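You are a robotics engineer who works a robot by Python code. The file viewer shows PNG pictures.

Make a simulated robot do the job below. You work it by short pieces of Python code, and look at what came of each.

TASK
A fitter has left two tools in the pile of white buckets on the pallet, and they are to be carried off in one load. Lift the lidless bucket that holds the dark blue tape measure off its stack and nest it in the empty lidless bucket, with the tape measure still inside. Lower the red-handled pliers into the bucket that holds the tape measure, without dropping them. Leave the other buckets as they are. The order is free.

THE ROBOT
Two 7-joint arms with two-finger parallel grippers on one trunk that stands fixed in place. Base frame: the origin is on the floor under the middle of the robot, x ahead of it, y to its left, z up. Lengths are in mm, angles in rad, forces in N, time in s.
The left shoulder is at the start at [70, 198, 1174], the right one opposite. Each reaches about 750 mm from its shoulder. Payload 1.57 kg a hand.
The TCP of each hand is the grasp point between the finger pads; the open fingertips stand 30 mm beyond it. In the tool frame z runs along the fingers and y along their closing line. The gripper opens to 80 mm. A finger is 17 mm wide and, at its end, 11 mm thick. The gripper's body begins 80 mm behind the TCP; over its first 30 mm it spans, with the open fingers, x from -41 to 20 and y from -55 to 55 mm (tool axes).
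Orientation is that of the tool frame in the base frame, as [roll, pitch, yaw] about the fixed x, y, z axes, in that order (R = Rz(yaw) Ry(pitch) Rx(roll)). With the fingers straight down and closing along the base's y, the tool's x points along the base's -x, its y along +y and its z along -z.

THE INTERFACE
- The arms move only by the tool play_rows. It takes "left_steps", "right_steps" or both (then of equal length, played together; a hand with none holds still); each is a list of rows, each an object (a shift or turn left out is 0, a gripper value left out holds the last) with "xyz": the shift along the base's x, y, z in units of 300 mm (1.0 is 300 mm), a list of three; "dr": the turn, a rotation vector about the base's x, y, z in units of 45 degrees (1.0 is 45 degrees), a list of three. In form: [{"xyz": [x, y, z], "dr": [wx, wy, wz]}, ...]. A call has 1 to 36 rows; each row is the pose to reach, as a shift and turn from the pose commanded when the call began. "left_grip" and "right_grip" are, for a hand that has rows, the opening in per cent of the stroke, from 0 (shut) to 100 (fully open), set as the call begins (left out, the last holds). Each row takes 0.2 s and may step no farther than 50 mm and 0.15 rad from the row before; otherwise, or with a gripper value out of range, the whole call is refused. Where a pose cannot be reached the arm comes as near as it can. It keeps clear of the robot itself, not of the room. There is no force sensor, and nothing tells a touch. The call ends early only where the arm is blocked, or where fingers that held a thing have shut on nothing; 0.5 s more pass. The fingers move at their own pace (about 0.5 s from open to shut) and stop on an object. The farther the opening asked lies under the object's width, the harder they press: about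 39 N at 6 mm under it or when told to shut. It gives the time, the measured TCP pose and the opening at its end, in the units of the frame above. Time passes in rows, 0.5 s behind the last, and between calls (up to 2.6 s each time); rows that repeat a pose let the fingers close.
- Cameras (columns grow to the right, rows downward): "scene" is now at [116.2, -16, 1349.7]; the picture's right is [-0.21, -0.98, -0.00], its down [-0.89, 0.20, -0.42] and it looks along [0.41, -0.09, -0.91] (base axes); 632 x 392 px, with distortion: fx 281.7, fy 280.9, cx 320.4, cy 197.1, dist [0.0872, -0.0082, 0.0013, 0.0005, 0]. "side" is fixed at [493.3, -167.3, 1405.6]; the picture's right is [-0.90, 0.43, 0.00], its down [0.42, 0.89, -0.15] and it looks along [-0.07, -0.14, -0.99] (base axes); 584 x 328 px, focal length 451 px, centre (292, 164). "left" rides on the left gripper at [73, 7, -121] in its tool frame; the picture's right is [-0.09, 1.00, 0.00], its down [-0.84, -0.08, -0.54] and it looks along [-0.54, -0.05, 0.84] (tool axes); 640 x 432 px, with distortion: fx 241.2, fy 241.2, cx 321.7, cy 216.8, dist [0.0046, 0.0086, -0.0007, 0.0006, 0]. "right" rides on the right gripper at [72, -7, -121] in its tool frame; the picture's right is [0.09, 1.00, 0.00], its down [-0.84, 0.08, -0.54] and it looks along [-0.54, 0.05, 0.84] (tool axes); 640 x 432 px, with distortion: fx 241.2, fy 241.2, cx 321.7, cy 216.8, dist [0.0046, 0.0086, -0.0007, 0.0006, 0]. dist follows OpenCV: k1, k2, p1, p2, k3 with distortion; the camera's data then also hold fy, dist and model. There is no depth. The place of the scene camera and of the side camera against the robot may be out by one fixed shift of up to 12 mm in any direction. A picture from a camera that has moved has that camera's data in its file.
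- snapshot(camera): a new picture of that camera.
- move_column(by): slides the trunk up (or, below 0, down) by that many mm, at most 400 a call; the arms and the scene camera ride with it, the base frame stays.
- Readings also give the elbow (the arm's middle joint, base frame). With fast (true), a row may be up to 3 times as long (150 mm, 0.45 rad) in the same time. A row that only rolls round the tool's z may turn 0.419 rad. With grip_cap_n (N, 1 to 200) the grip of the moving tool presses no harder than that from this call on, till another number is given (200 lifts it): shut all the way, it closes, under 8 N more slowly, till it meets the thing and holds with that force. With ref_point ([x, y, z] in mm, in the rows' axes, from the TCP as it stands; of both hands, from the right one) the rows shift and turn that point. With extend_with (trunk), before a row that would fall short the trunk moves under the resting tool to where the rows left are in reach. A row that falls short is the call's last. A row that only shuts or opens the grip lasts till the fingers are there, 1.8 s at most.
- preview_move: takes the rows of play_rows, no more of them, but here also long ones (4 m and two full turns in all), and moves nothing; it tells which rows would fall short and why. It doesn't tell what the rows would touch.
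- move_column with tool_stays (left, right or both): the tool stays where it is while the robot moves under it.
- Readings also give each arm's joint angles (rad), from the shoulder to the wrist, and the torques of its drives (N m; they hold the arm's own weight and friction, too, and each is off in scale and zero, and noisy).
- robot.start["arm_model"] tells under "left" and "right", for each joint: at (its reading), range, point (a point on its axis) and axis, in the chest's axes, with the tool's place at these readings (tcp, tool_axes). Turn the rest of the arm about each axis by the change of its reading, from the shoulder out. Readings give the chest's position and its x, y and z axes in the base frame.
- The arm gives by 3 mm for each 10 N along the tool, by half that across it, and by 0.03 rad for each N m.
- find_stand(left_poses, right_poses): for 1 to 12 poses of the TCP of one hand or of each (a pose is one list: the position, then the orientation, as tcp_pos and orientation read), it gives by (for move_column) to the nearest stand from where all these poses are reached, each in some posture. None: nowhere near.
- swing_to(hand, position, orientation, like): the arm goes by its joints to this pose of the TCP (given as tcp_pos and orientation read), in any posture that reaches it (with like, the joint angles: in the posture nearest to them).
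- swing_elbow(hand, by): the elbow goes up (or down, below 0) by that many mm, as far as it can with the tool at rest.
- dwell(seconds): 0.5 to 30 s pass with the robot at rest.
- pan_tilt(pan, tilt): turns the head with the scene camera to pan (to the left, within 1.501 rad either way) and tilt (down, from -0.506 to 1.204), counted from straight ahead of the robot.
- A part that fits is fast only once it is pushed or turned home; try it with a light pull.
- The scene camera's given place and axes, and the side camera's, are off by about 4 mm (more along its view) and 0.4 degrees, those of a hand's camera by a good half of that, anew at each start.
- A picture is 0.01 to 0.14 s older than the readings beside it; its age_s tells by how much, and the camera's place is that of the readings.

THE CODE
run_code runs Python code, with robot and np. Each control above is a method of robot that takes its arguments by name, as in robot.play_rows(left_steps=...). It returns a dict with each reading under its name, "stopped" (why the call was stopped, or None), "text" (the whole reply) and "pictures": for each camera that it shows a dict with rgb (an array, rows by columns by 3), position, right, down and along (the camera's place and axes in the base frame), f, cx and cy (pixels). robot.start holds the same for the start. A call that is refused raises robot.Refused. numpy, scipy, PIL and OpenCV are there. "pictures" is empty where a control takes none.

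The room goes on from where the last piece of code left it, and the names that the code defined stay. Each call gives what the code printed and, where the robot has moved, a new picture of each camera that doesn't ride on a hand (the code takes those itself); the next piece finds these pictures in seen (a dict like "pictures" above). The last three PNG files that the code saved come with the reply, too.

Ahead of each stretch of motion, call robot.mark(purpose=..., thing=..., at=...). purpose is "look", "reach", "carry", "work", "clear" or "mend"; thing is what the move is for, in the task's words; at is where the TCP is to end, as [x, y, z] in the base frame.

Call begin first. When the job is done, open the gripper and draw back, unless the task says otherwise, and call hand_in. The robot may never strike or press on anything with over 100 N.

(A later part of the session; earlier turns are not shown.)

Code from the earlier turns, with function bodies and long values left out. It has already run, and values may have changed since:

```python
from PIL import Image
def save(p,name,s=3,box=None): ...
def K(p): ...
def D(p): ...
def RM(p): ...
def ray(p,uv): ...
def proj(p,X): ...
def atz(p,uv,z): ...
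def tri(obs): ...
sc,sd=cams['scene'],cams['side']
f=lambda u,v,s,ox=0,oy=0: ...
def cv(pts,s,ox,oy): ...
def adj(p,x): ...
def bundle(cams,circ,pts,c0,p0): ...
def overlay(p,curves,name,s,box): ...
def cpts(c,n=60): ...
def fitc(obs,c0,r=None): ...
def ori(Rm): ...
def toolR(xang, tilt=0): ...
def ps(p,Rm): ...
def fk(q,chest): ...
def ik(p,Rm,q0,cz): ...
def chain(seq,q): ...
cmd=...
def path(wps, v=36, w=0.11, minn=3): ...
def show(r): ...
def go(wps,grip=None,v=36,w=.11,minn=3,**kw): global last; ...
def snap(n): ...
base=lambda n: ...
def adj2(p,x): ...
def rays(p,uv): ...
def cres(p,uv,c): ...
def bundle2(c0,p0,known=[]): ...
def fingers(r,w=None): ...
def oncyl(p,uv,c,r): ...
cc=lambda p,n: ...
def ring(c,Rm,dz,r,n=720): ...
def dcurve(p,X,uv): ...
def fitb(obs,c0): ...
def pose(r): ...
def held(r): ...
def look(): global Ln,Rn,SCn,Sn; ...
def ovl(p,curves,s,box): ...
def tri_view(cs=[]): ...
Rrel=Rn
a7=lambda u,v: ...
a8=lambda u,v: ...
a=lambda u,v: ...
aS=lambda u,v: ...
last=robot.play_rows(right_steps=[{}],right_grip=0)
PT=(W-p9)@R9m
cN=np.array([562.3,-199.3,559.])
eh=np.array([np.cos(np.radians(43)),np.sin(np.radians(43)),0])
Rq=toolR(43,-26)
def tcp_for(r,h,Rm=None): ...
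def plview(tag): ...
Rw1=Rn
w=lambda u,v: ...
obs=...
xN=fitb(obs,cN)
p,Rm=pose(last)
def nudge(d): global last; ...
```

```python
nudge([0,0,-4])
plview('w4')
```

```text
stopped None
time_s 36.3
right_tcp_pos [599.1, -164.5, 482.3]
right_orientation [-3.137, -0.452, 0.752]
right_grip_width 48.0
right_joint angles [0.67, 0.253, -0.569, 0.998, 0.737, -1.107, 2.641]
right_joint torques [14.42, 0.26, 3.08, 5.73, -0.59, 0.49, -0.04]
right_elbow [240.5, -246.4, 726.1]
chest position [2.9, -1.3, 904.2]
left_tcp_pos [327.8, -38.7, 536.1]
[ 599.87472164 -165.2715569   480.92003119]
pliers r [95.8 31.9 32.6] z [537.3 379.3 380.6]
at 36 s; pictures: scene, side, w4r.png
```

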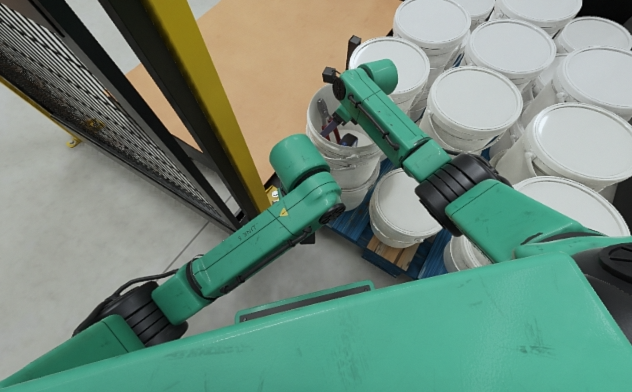

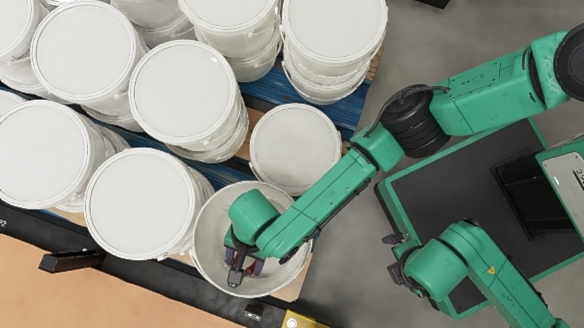

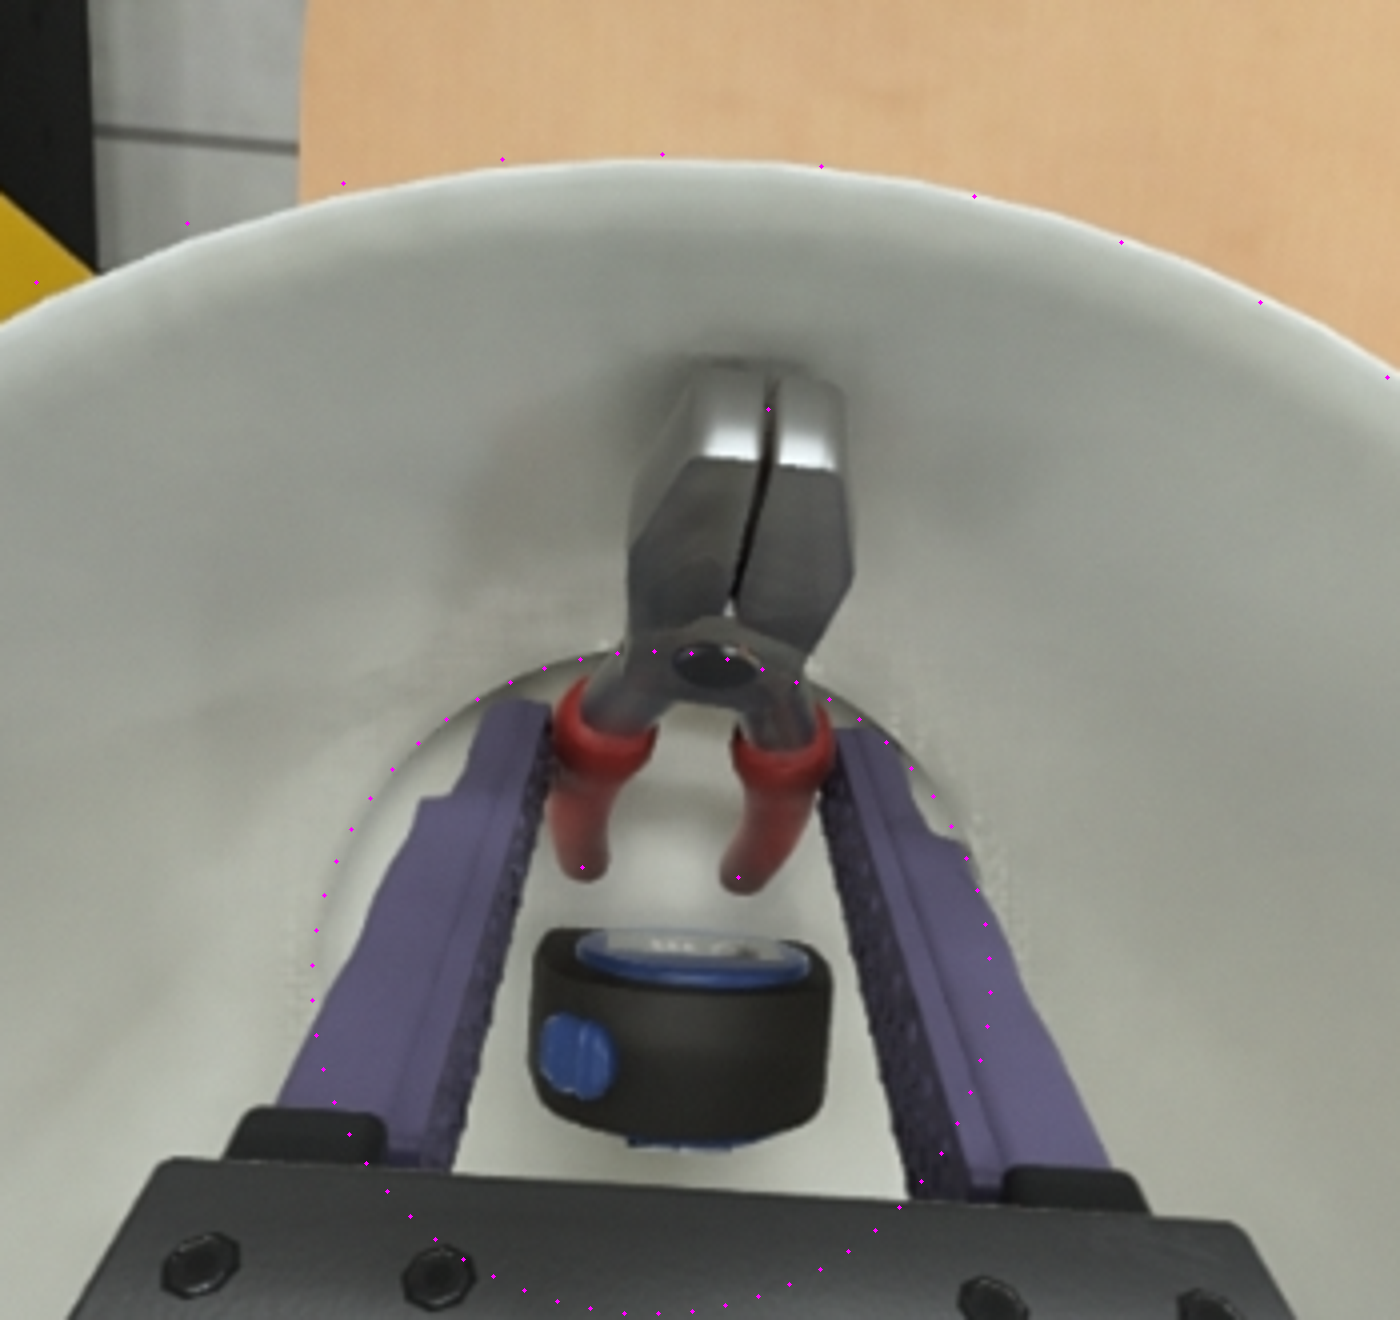

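```python
nudge(np.array([0,0,-3.])-.7*eh)
plview('w5')
```

```text
stopped None
time_s 36.9
right_tcp_pos [599.1, -164.3, 482.1]
right_orientation [-3.141, -0.452, 0.752]
right_grip_width 48.0
right_joint angles [0.672, 0.25, -0.569, 0.99, 0.737, -1.101, 2.637]
right_joint torques [11.19, 0.62, 2.38, 3.56, -0.48, 0.22, -0.14]
right_elbow [240.5, -246.4, 726.1]
chest position [2.5, -1.1, 902.9]
left_tcp_pos [327.4, -38.4, 536.4]
[ 599.36277404 -165.74895575  477.92003119]
pliers r [96.  32.1 32.7] z [537.1 379.  380.4]
at 37 s; pictures: scene, side, w5r.png
```

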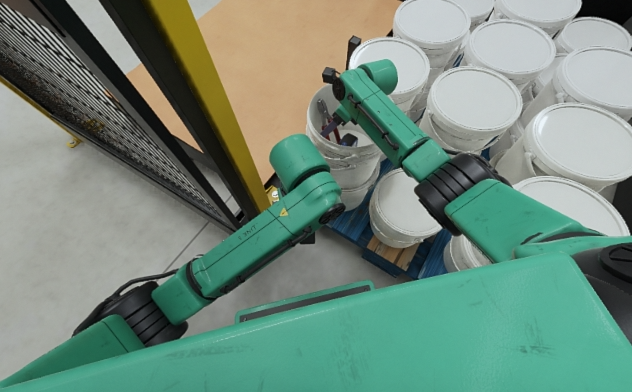

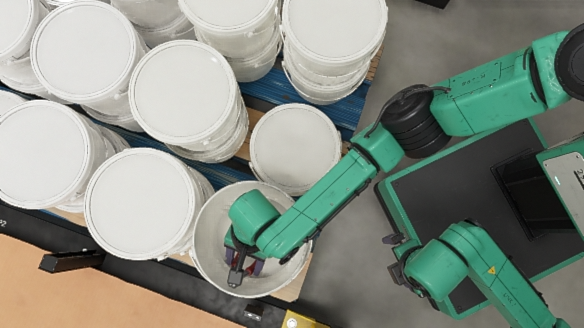

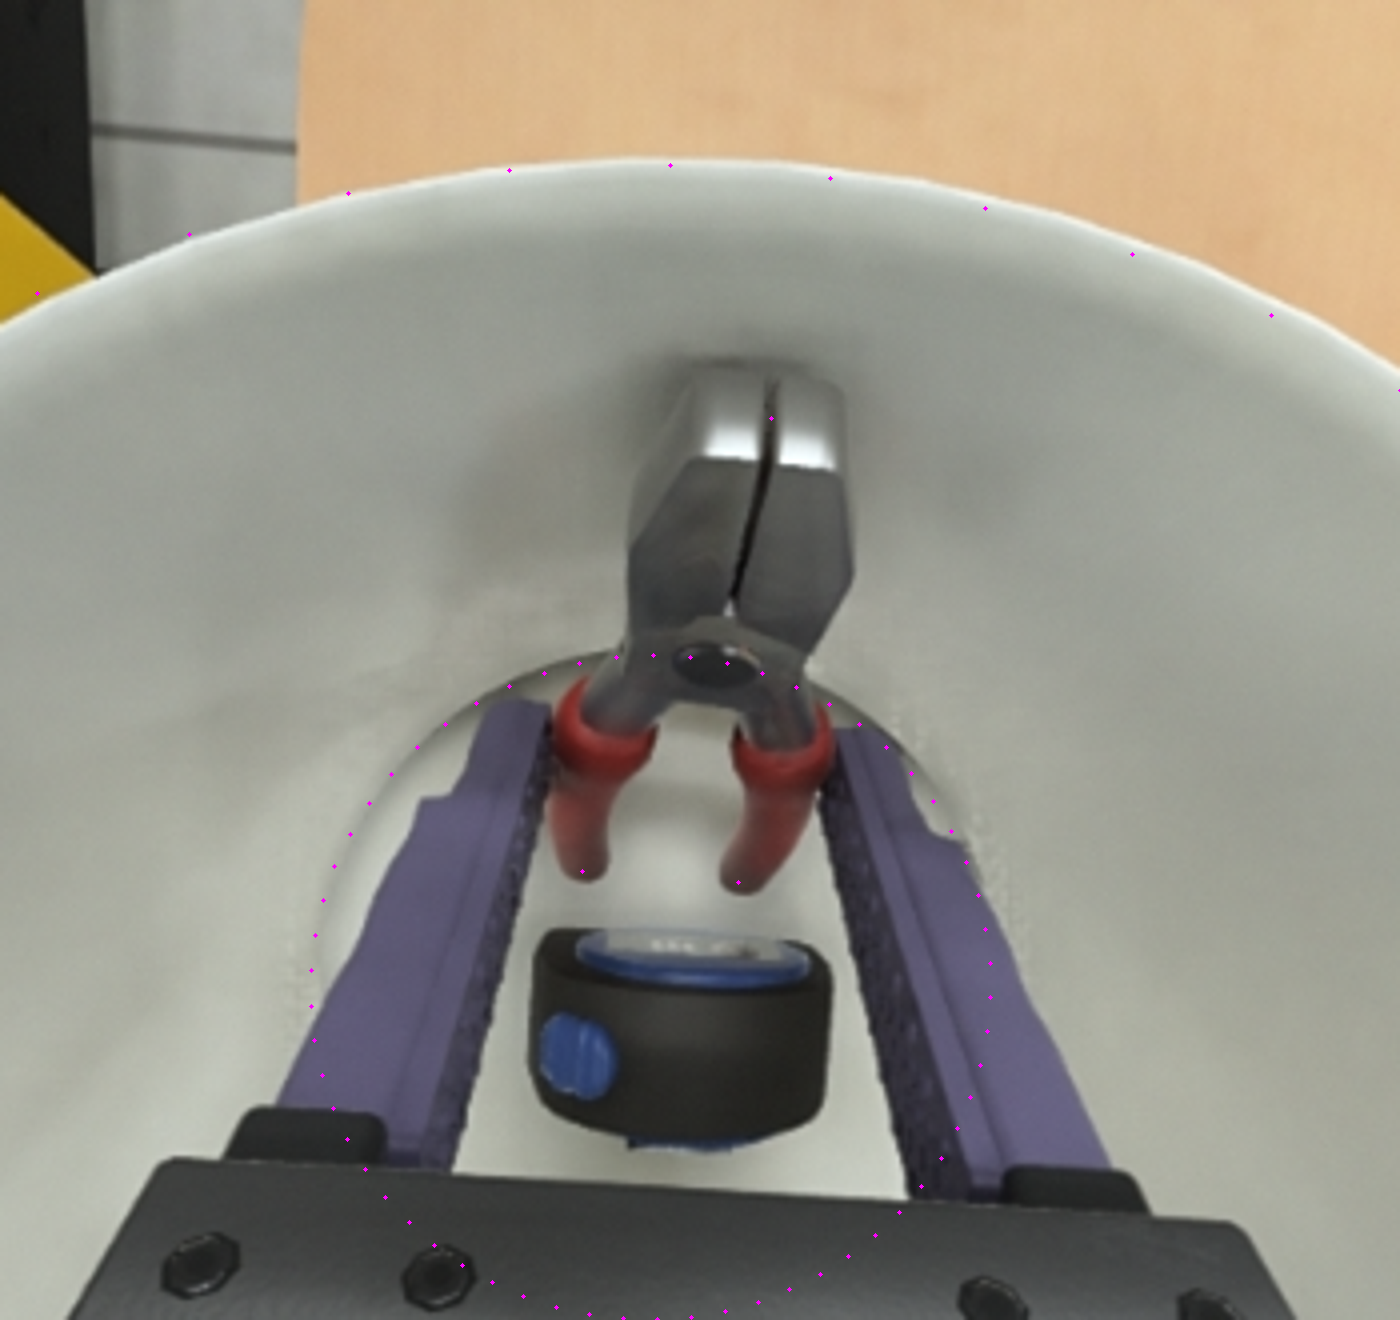

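```python
pEnd=np.array([490,-320,665.])
robot.mark(purpose='clear',thing='red-handled pliers',at=[float(x) for x in pEnd])
last=robot.play_rows(right_steps=[{}],right_grip=80);show(last)
plview('w6')
wp=[(cmd['p']-45*Rq[:,2],Rq),(cmd['p']-50*eh+[0,0,140],Rq),(np.array([535,-250,655.]),toolR(50,-20)),(pEnd,toolR(60,-12))]
print(robot.preview_move(right_steps=path(wp))['text'])
```

```text
stopped None
time_s 37.8
right_tcp_pos [599.5, -164.3, 478.2]
right_orientation [-3.139, -0.452, 0.752]
right_grip_width 64.2
right_joint angles [0.672, 0.246, -0.571, 0.979, 0.737, -1.091, 2.632]
right_joint torques [12.88, 1.39, 3.15, 5.48, -0.54, 0.3, -0.05]
right_elbow [240.2, -247.1, 725.7]
chest position [2.0, -0.6, 904.3]
left_tcp_pos [327.8, -38.6, 536.3]
pliers r [96.3 32.4 33. ] z [533.2 375.1 376.5]
every row is in reach
at 38 s; pictures: scene, side, w6r.png
```

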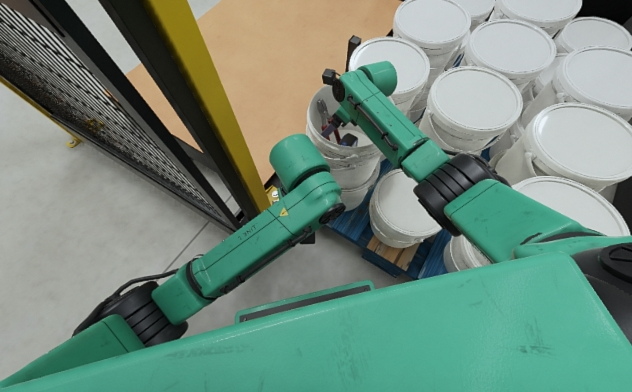

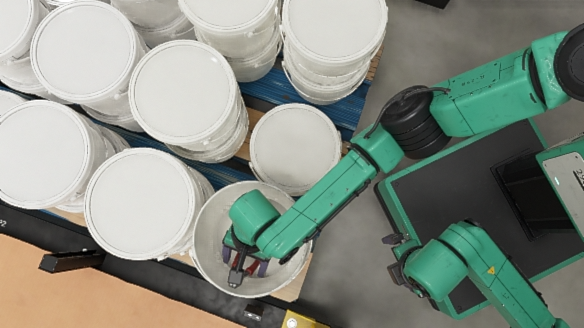

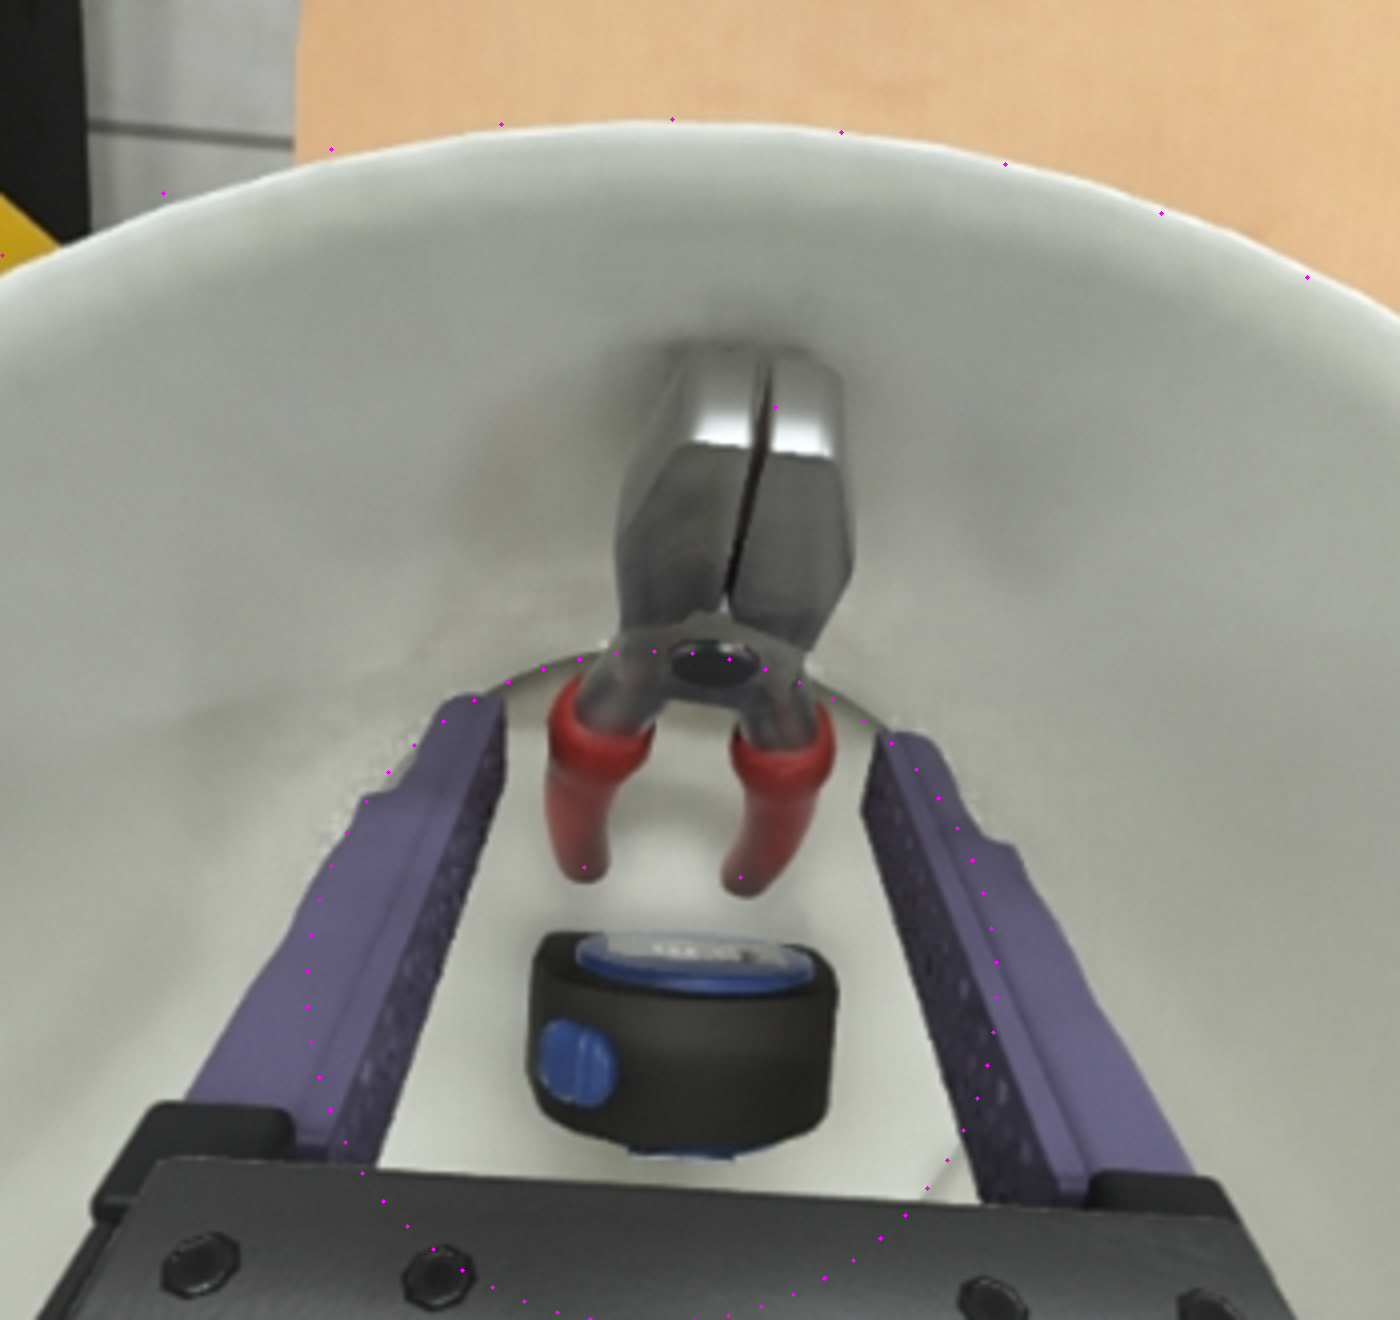

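```python
go(wp,v=30)
look()
save(Sn,'e1.png',3)
save(SCn,'e2.png',5,(270,0,560,290))
Image.fromarray(np.clip(np.abs(Sn['rgb'].astype(int)-sd['rgb'])*3,0,255).astype(np.uint8)).resize((1752,984)).save('e3.png')
```

```text
stopped None
time_s 40.7
right_tcp_pos [489.3, -319.6, 665.0]
right_orientation [-3.136, -0.212, 1.044]
right_grip_width 64.2
right_joint angles [0.588, 0.855, -0.333, 1.735, 1.148, -1.822, 2.517]
right_joint torques [11.08, 5.12, 5.46, 3.23, -0.52, 0.04, -0.04]
right_elbow [187.8, -382.3, 777.2]
chest position [1.7, -0.9, 904.0]
left_tcp_pos [327.9, -38.9, 536.2]
cmd [ 490. -320.  665.] [ 3.142 -0.209  1.047]
at 41 s; pictures: scene, side, e1.png, e2.png, e3.png
```

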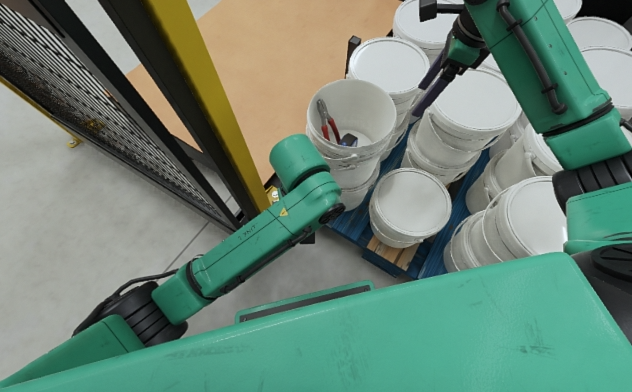

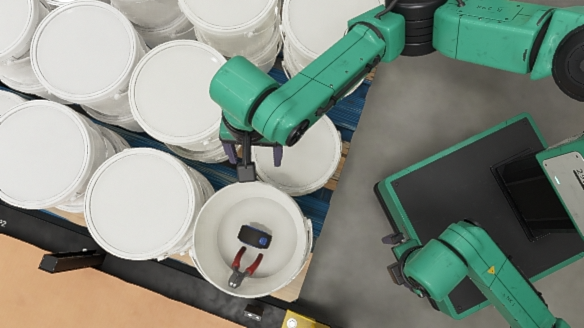

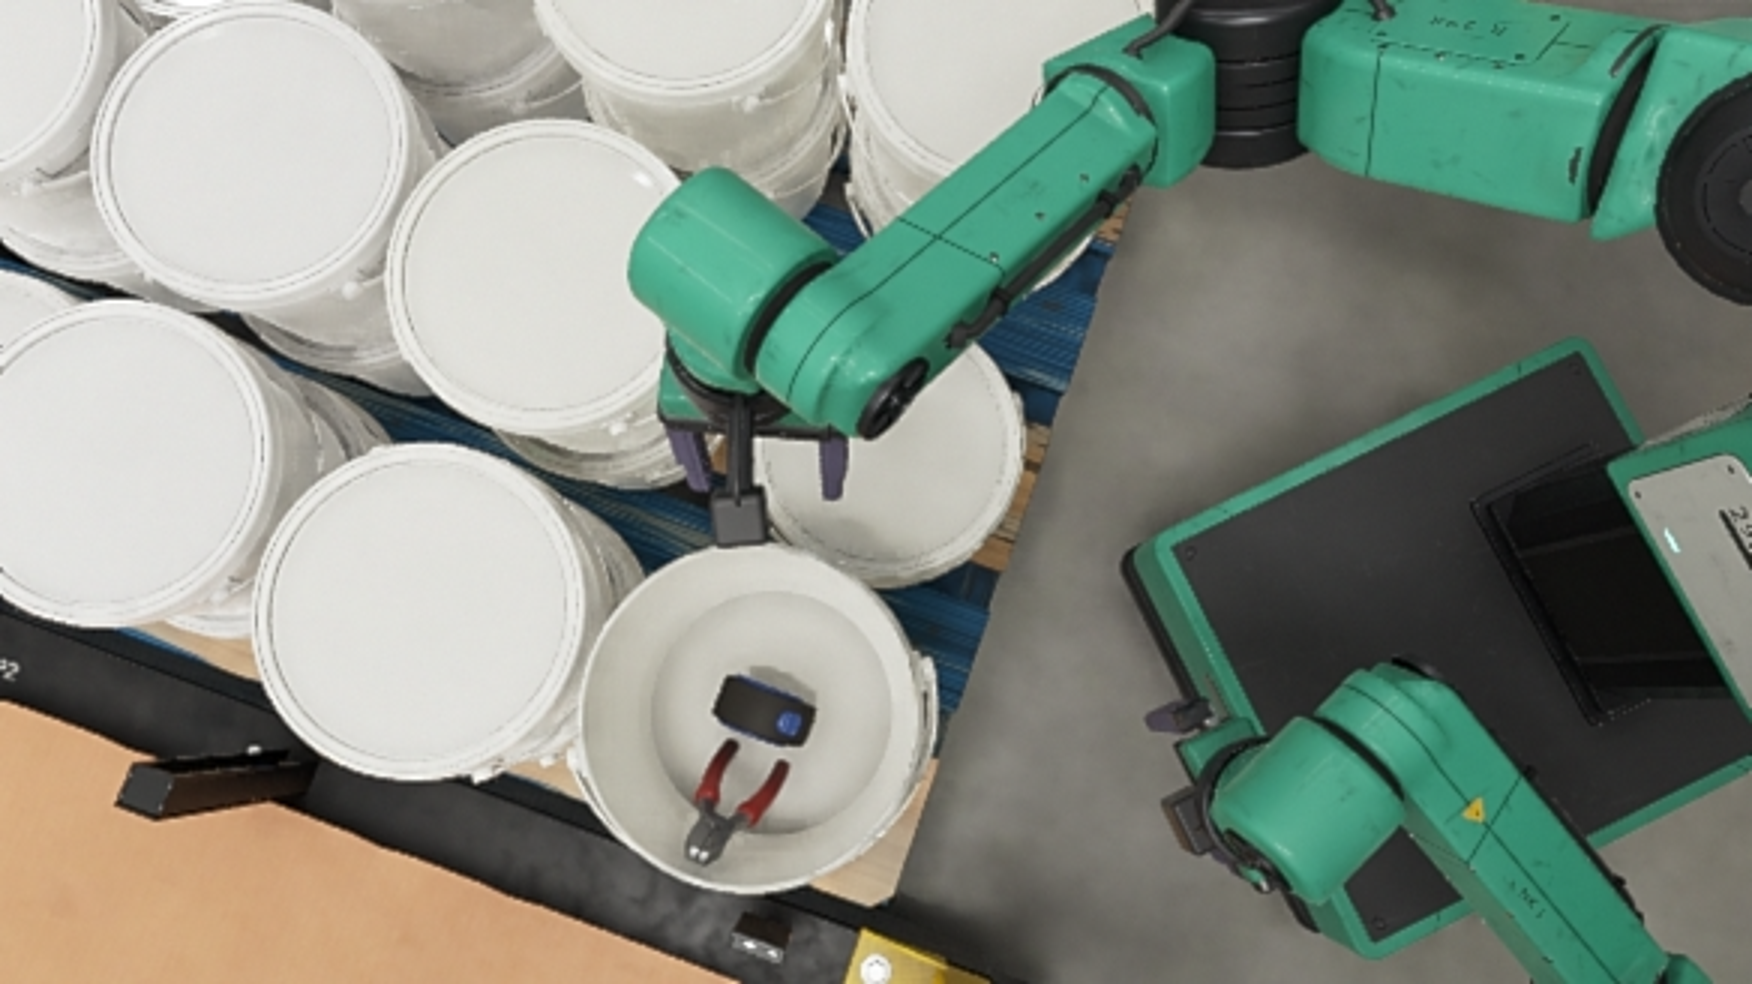

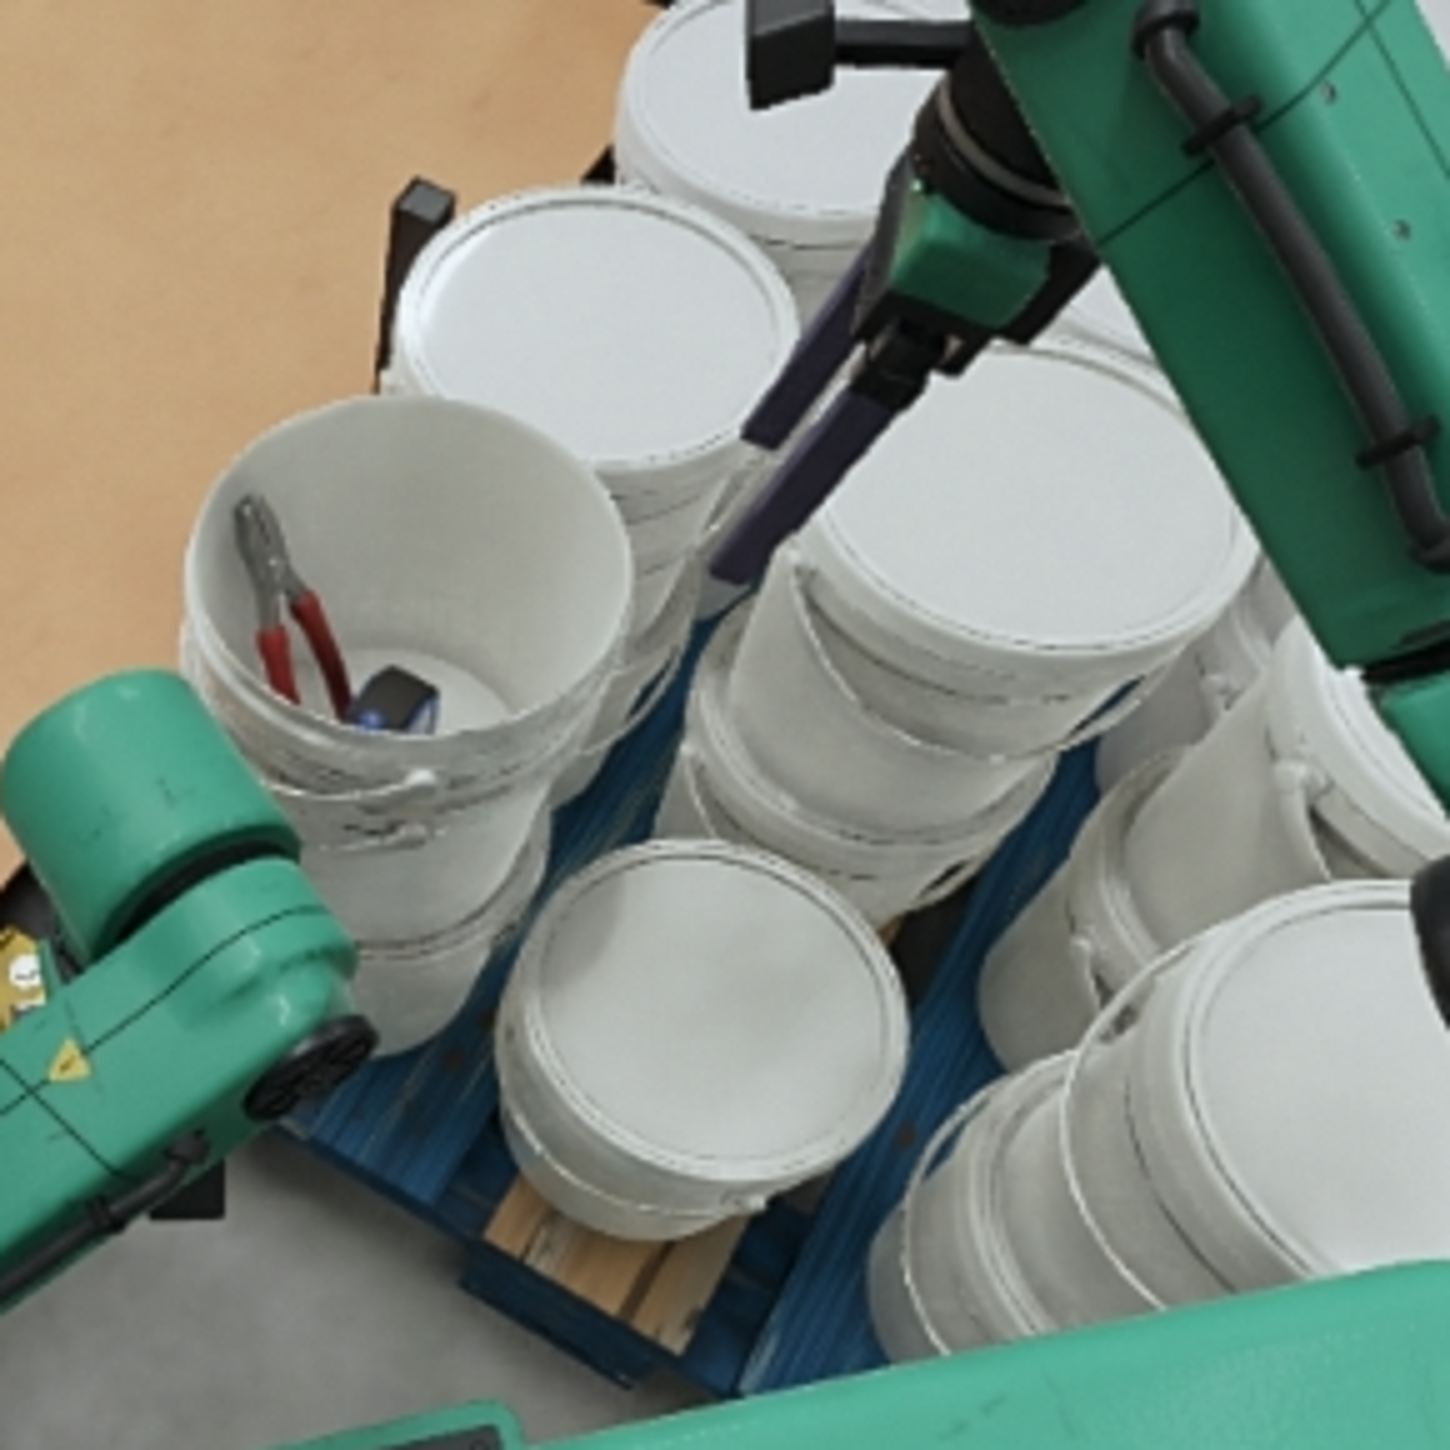

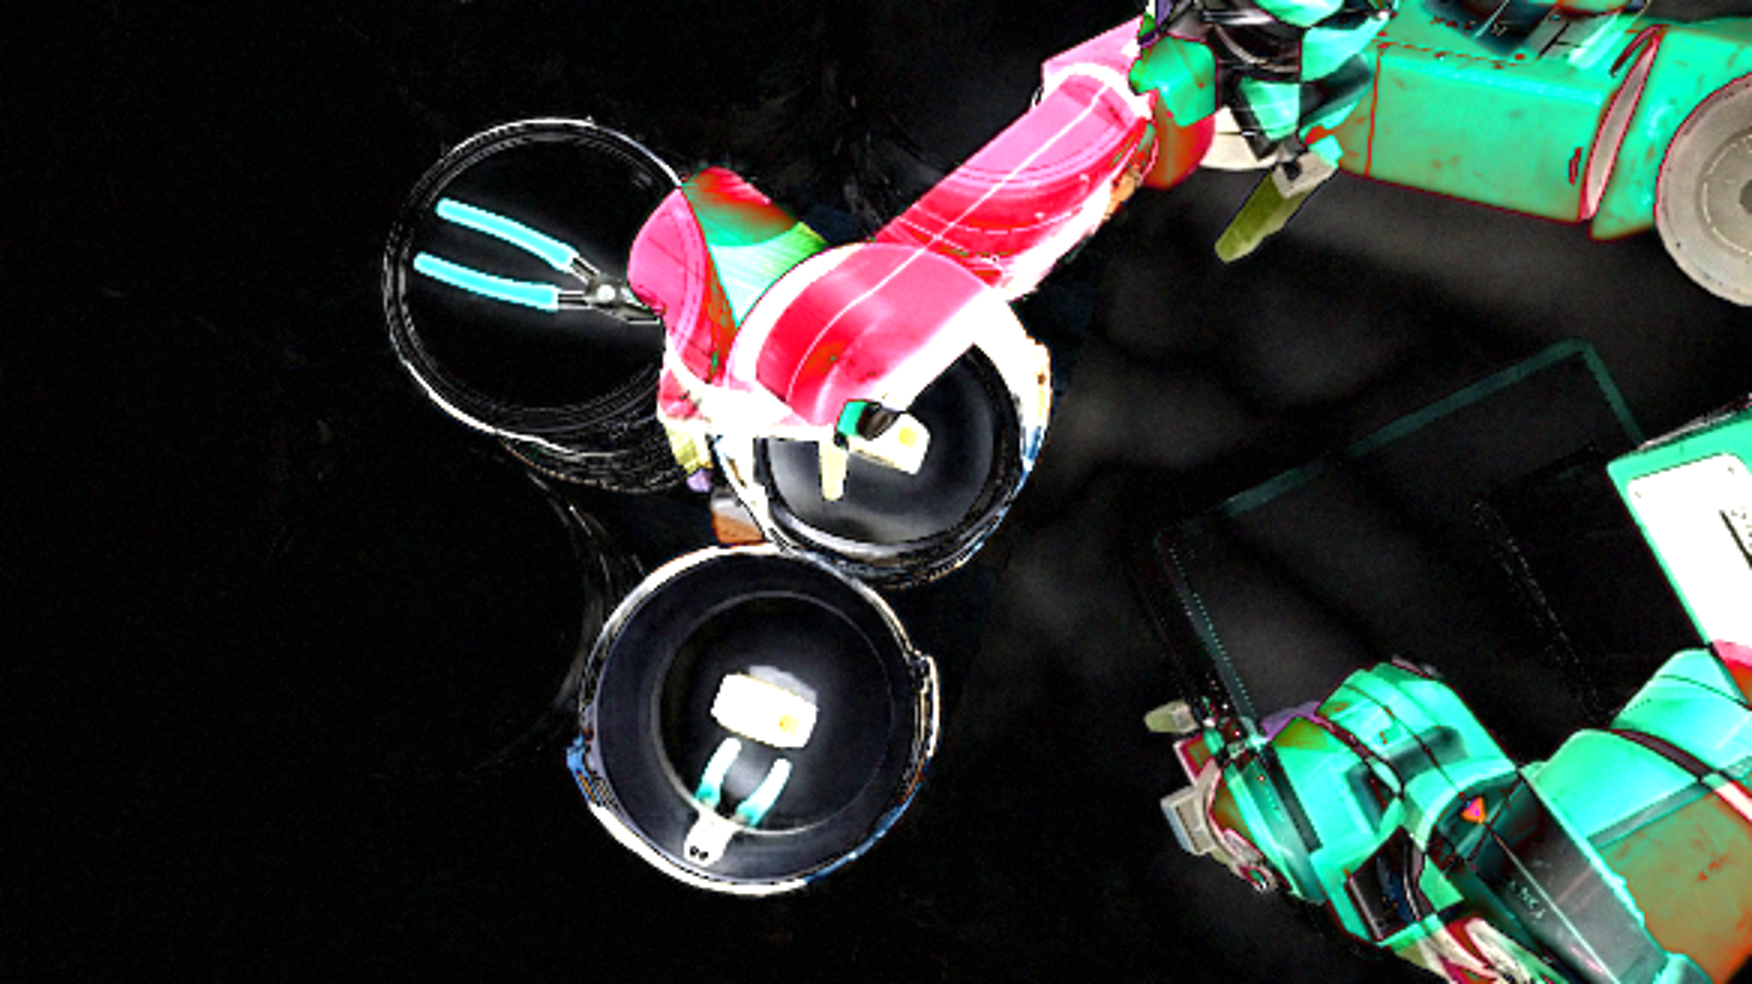

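Request:
hand_in()

```text
Handed in.
```

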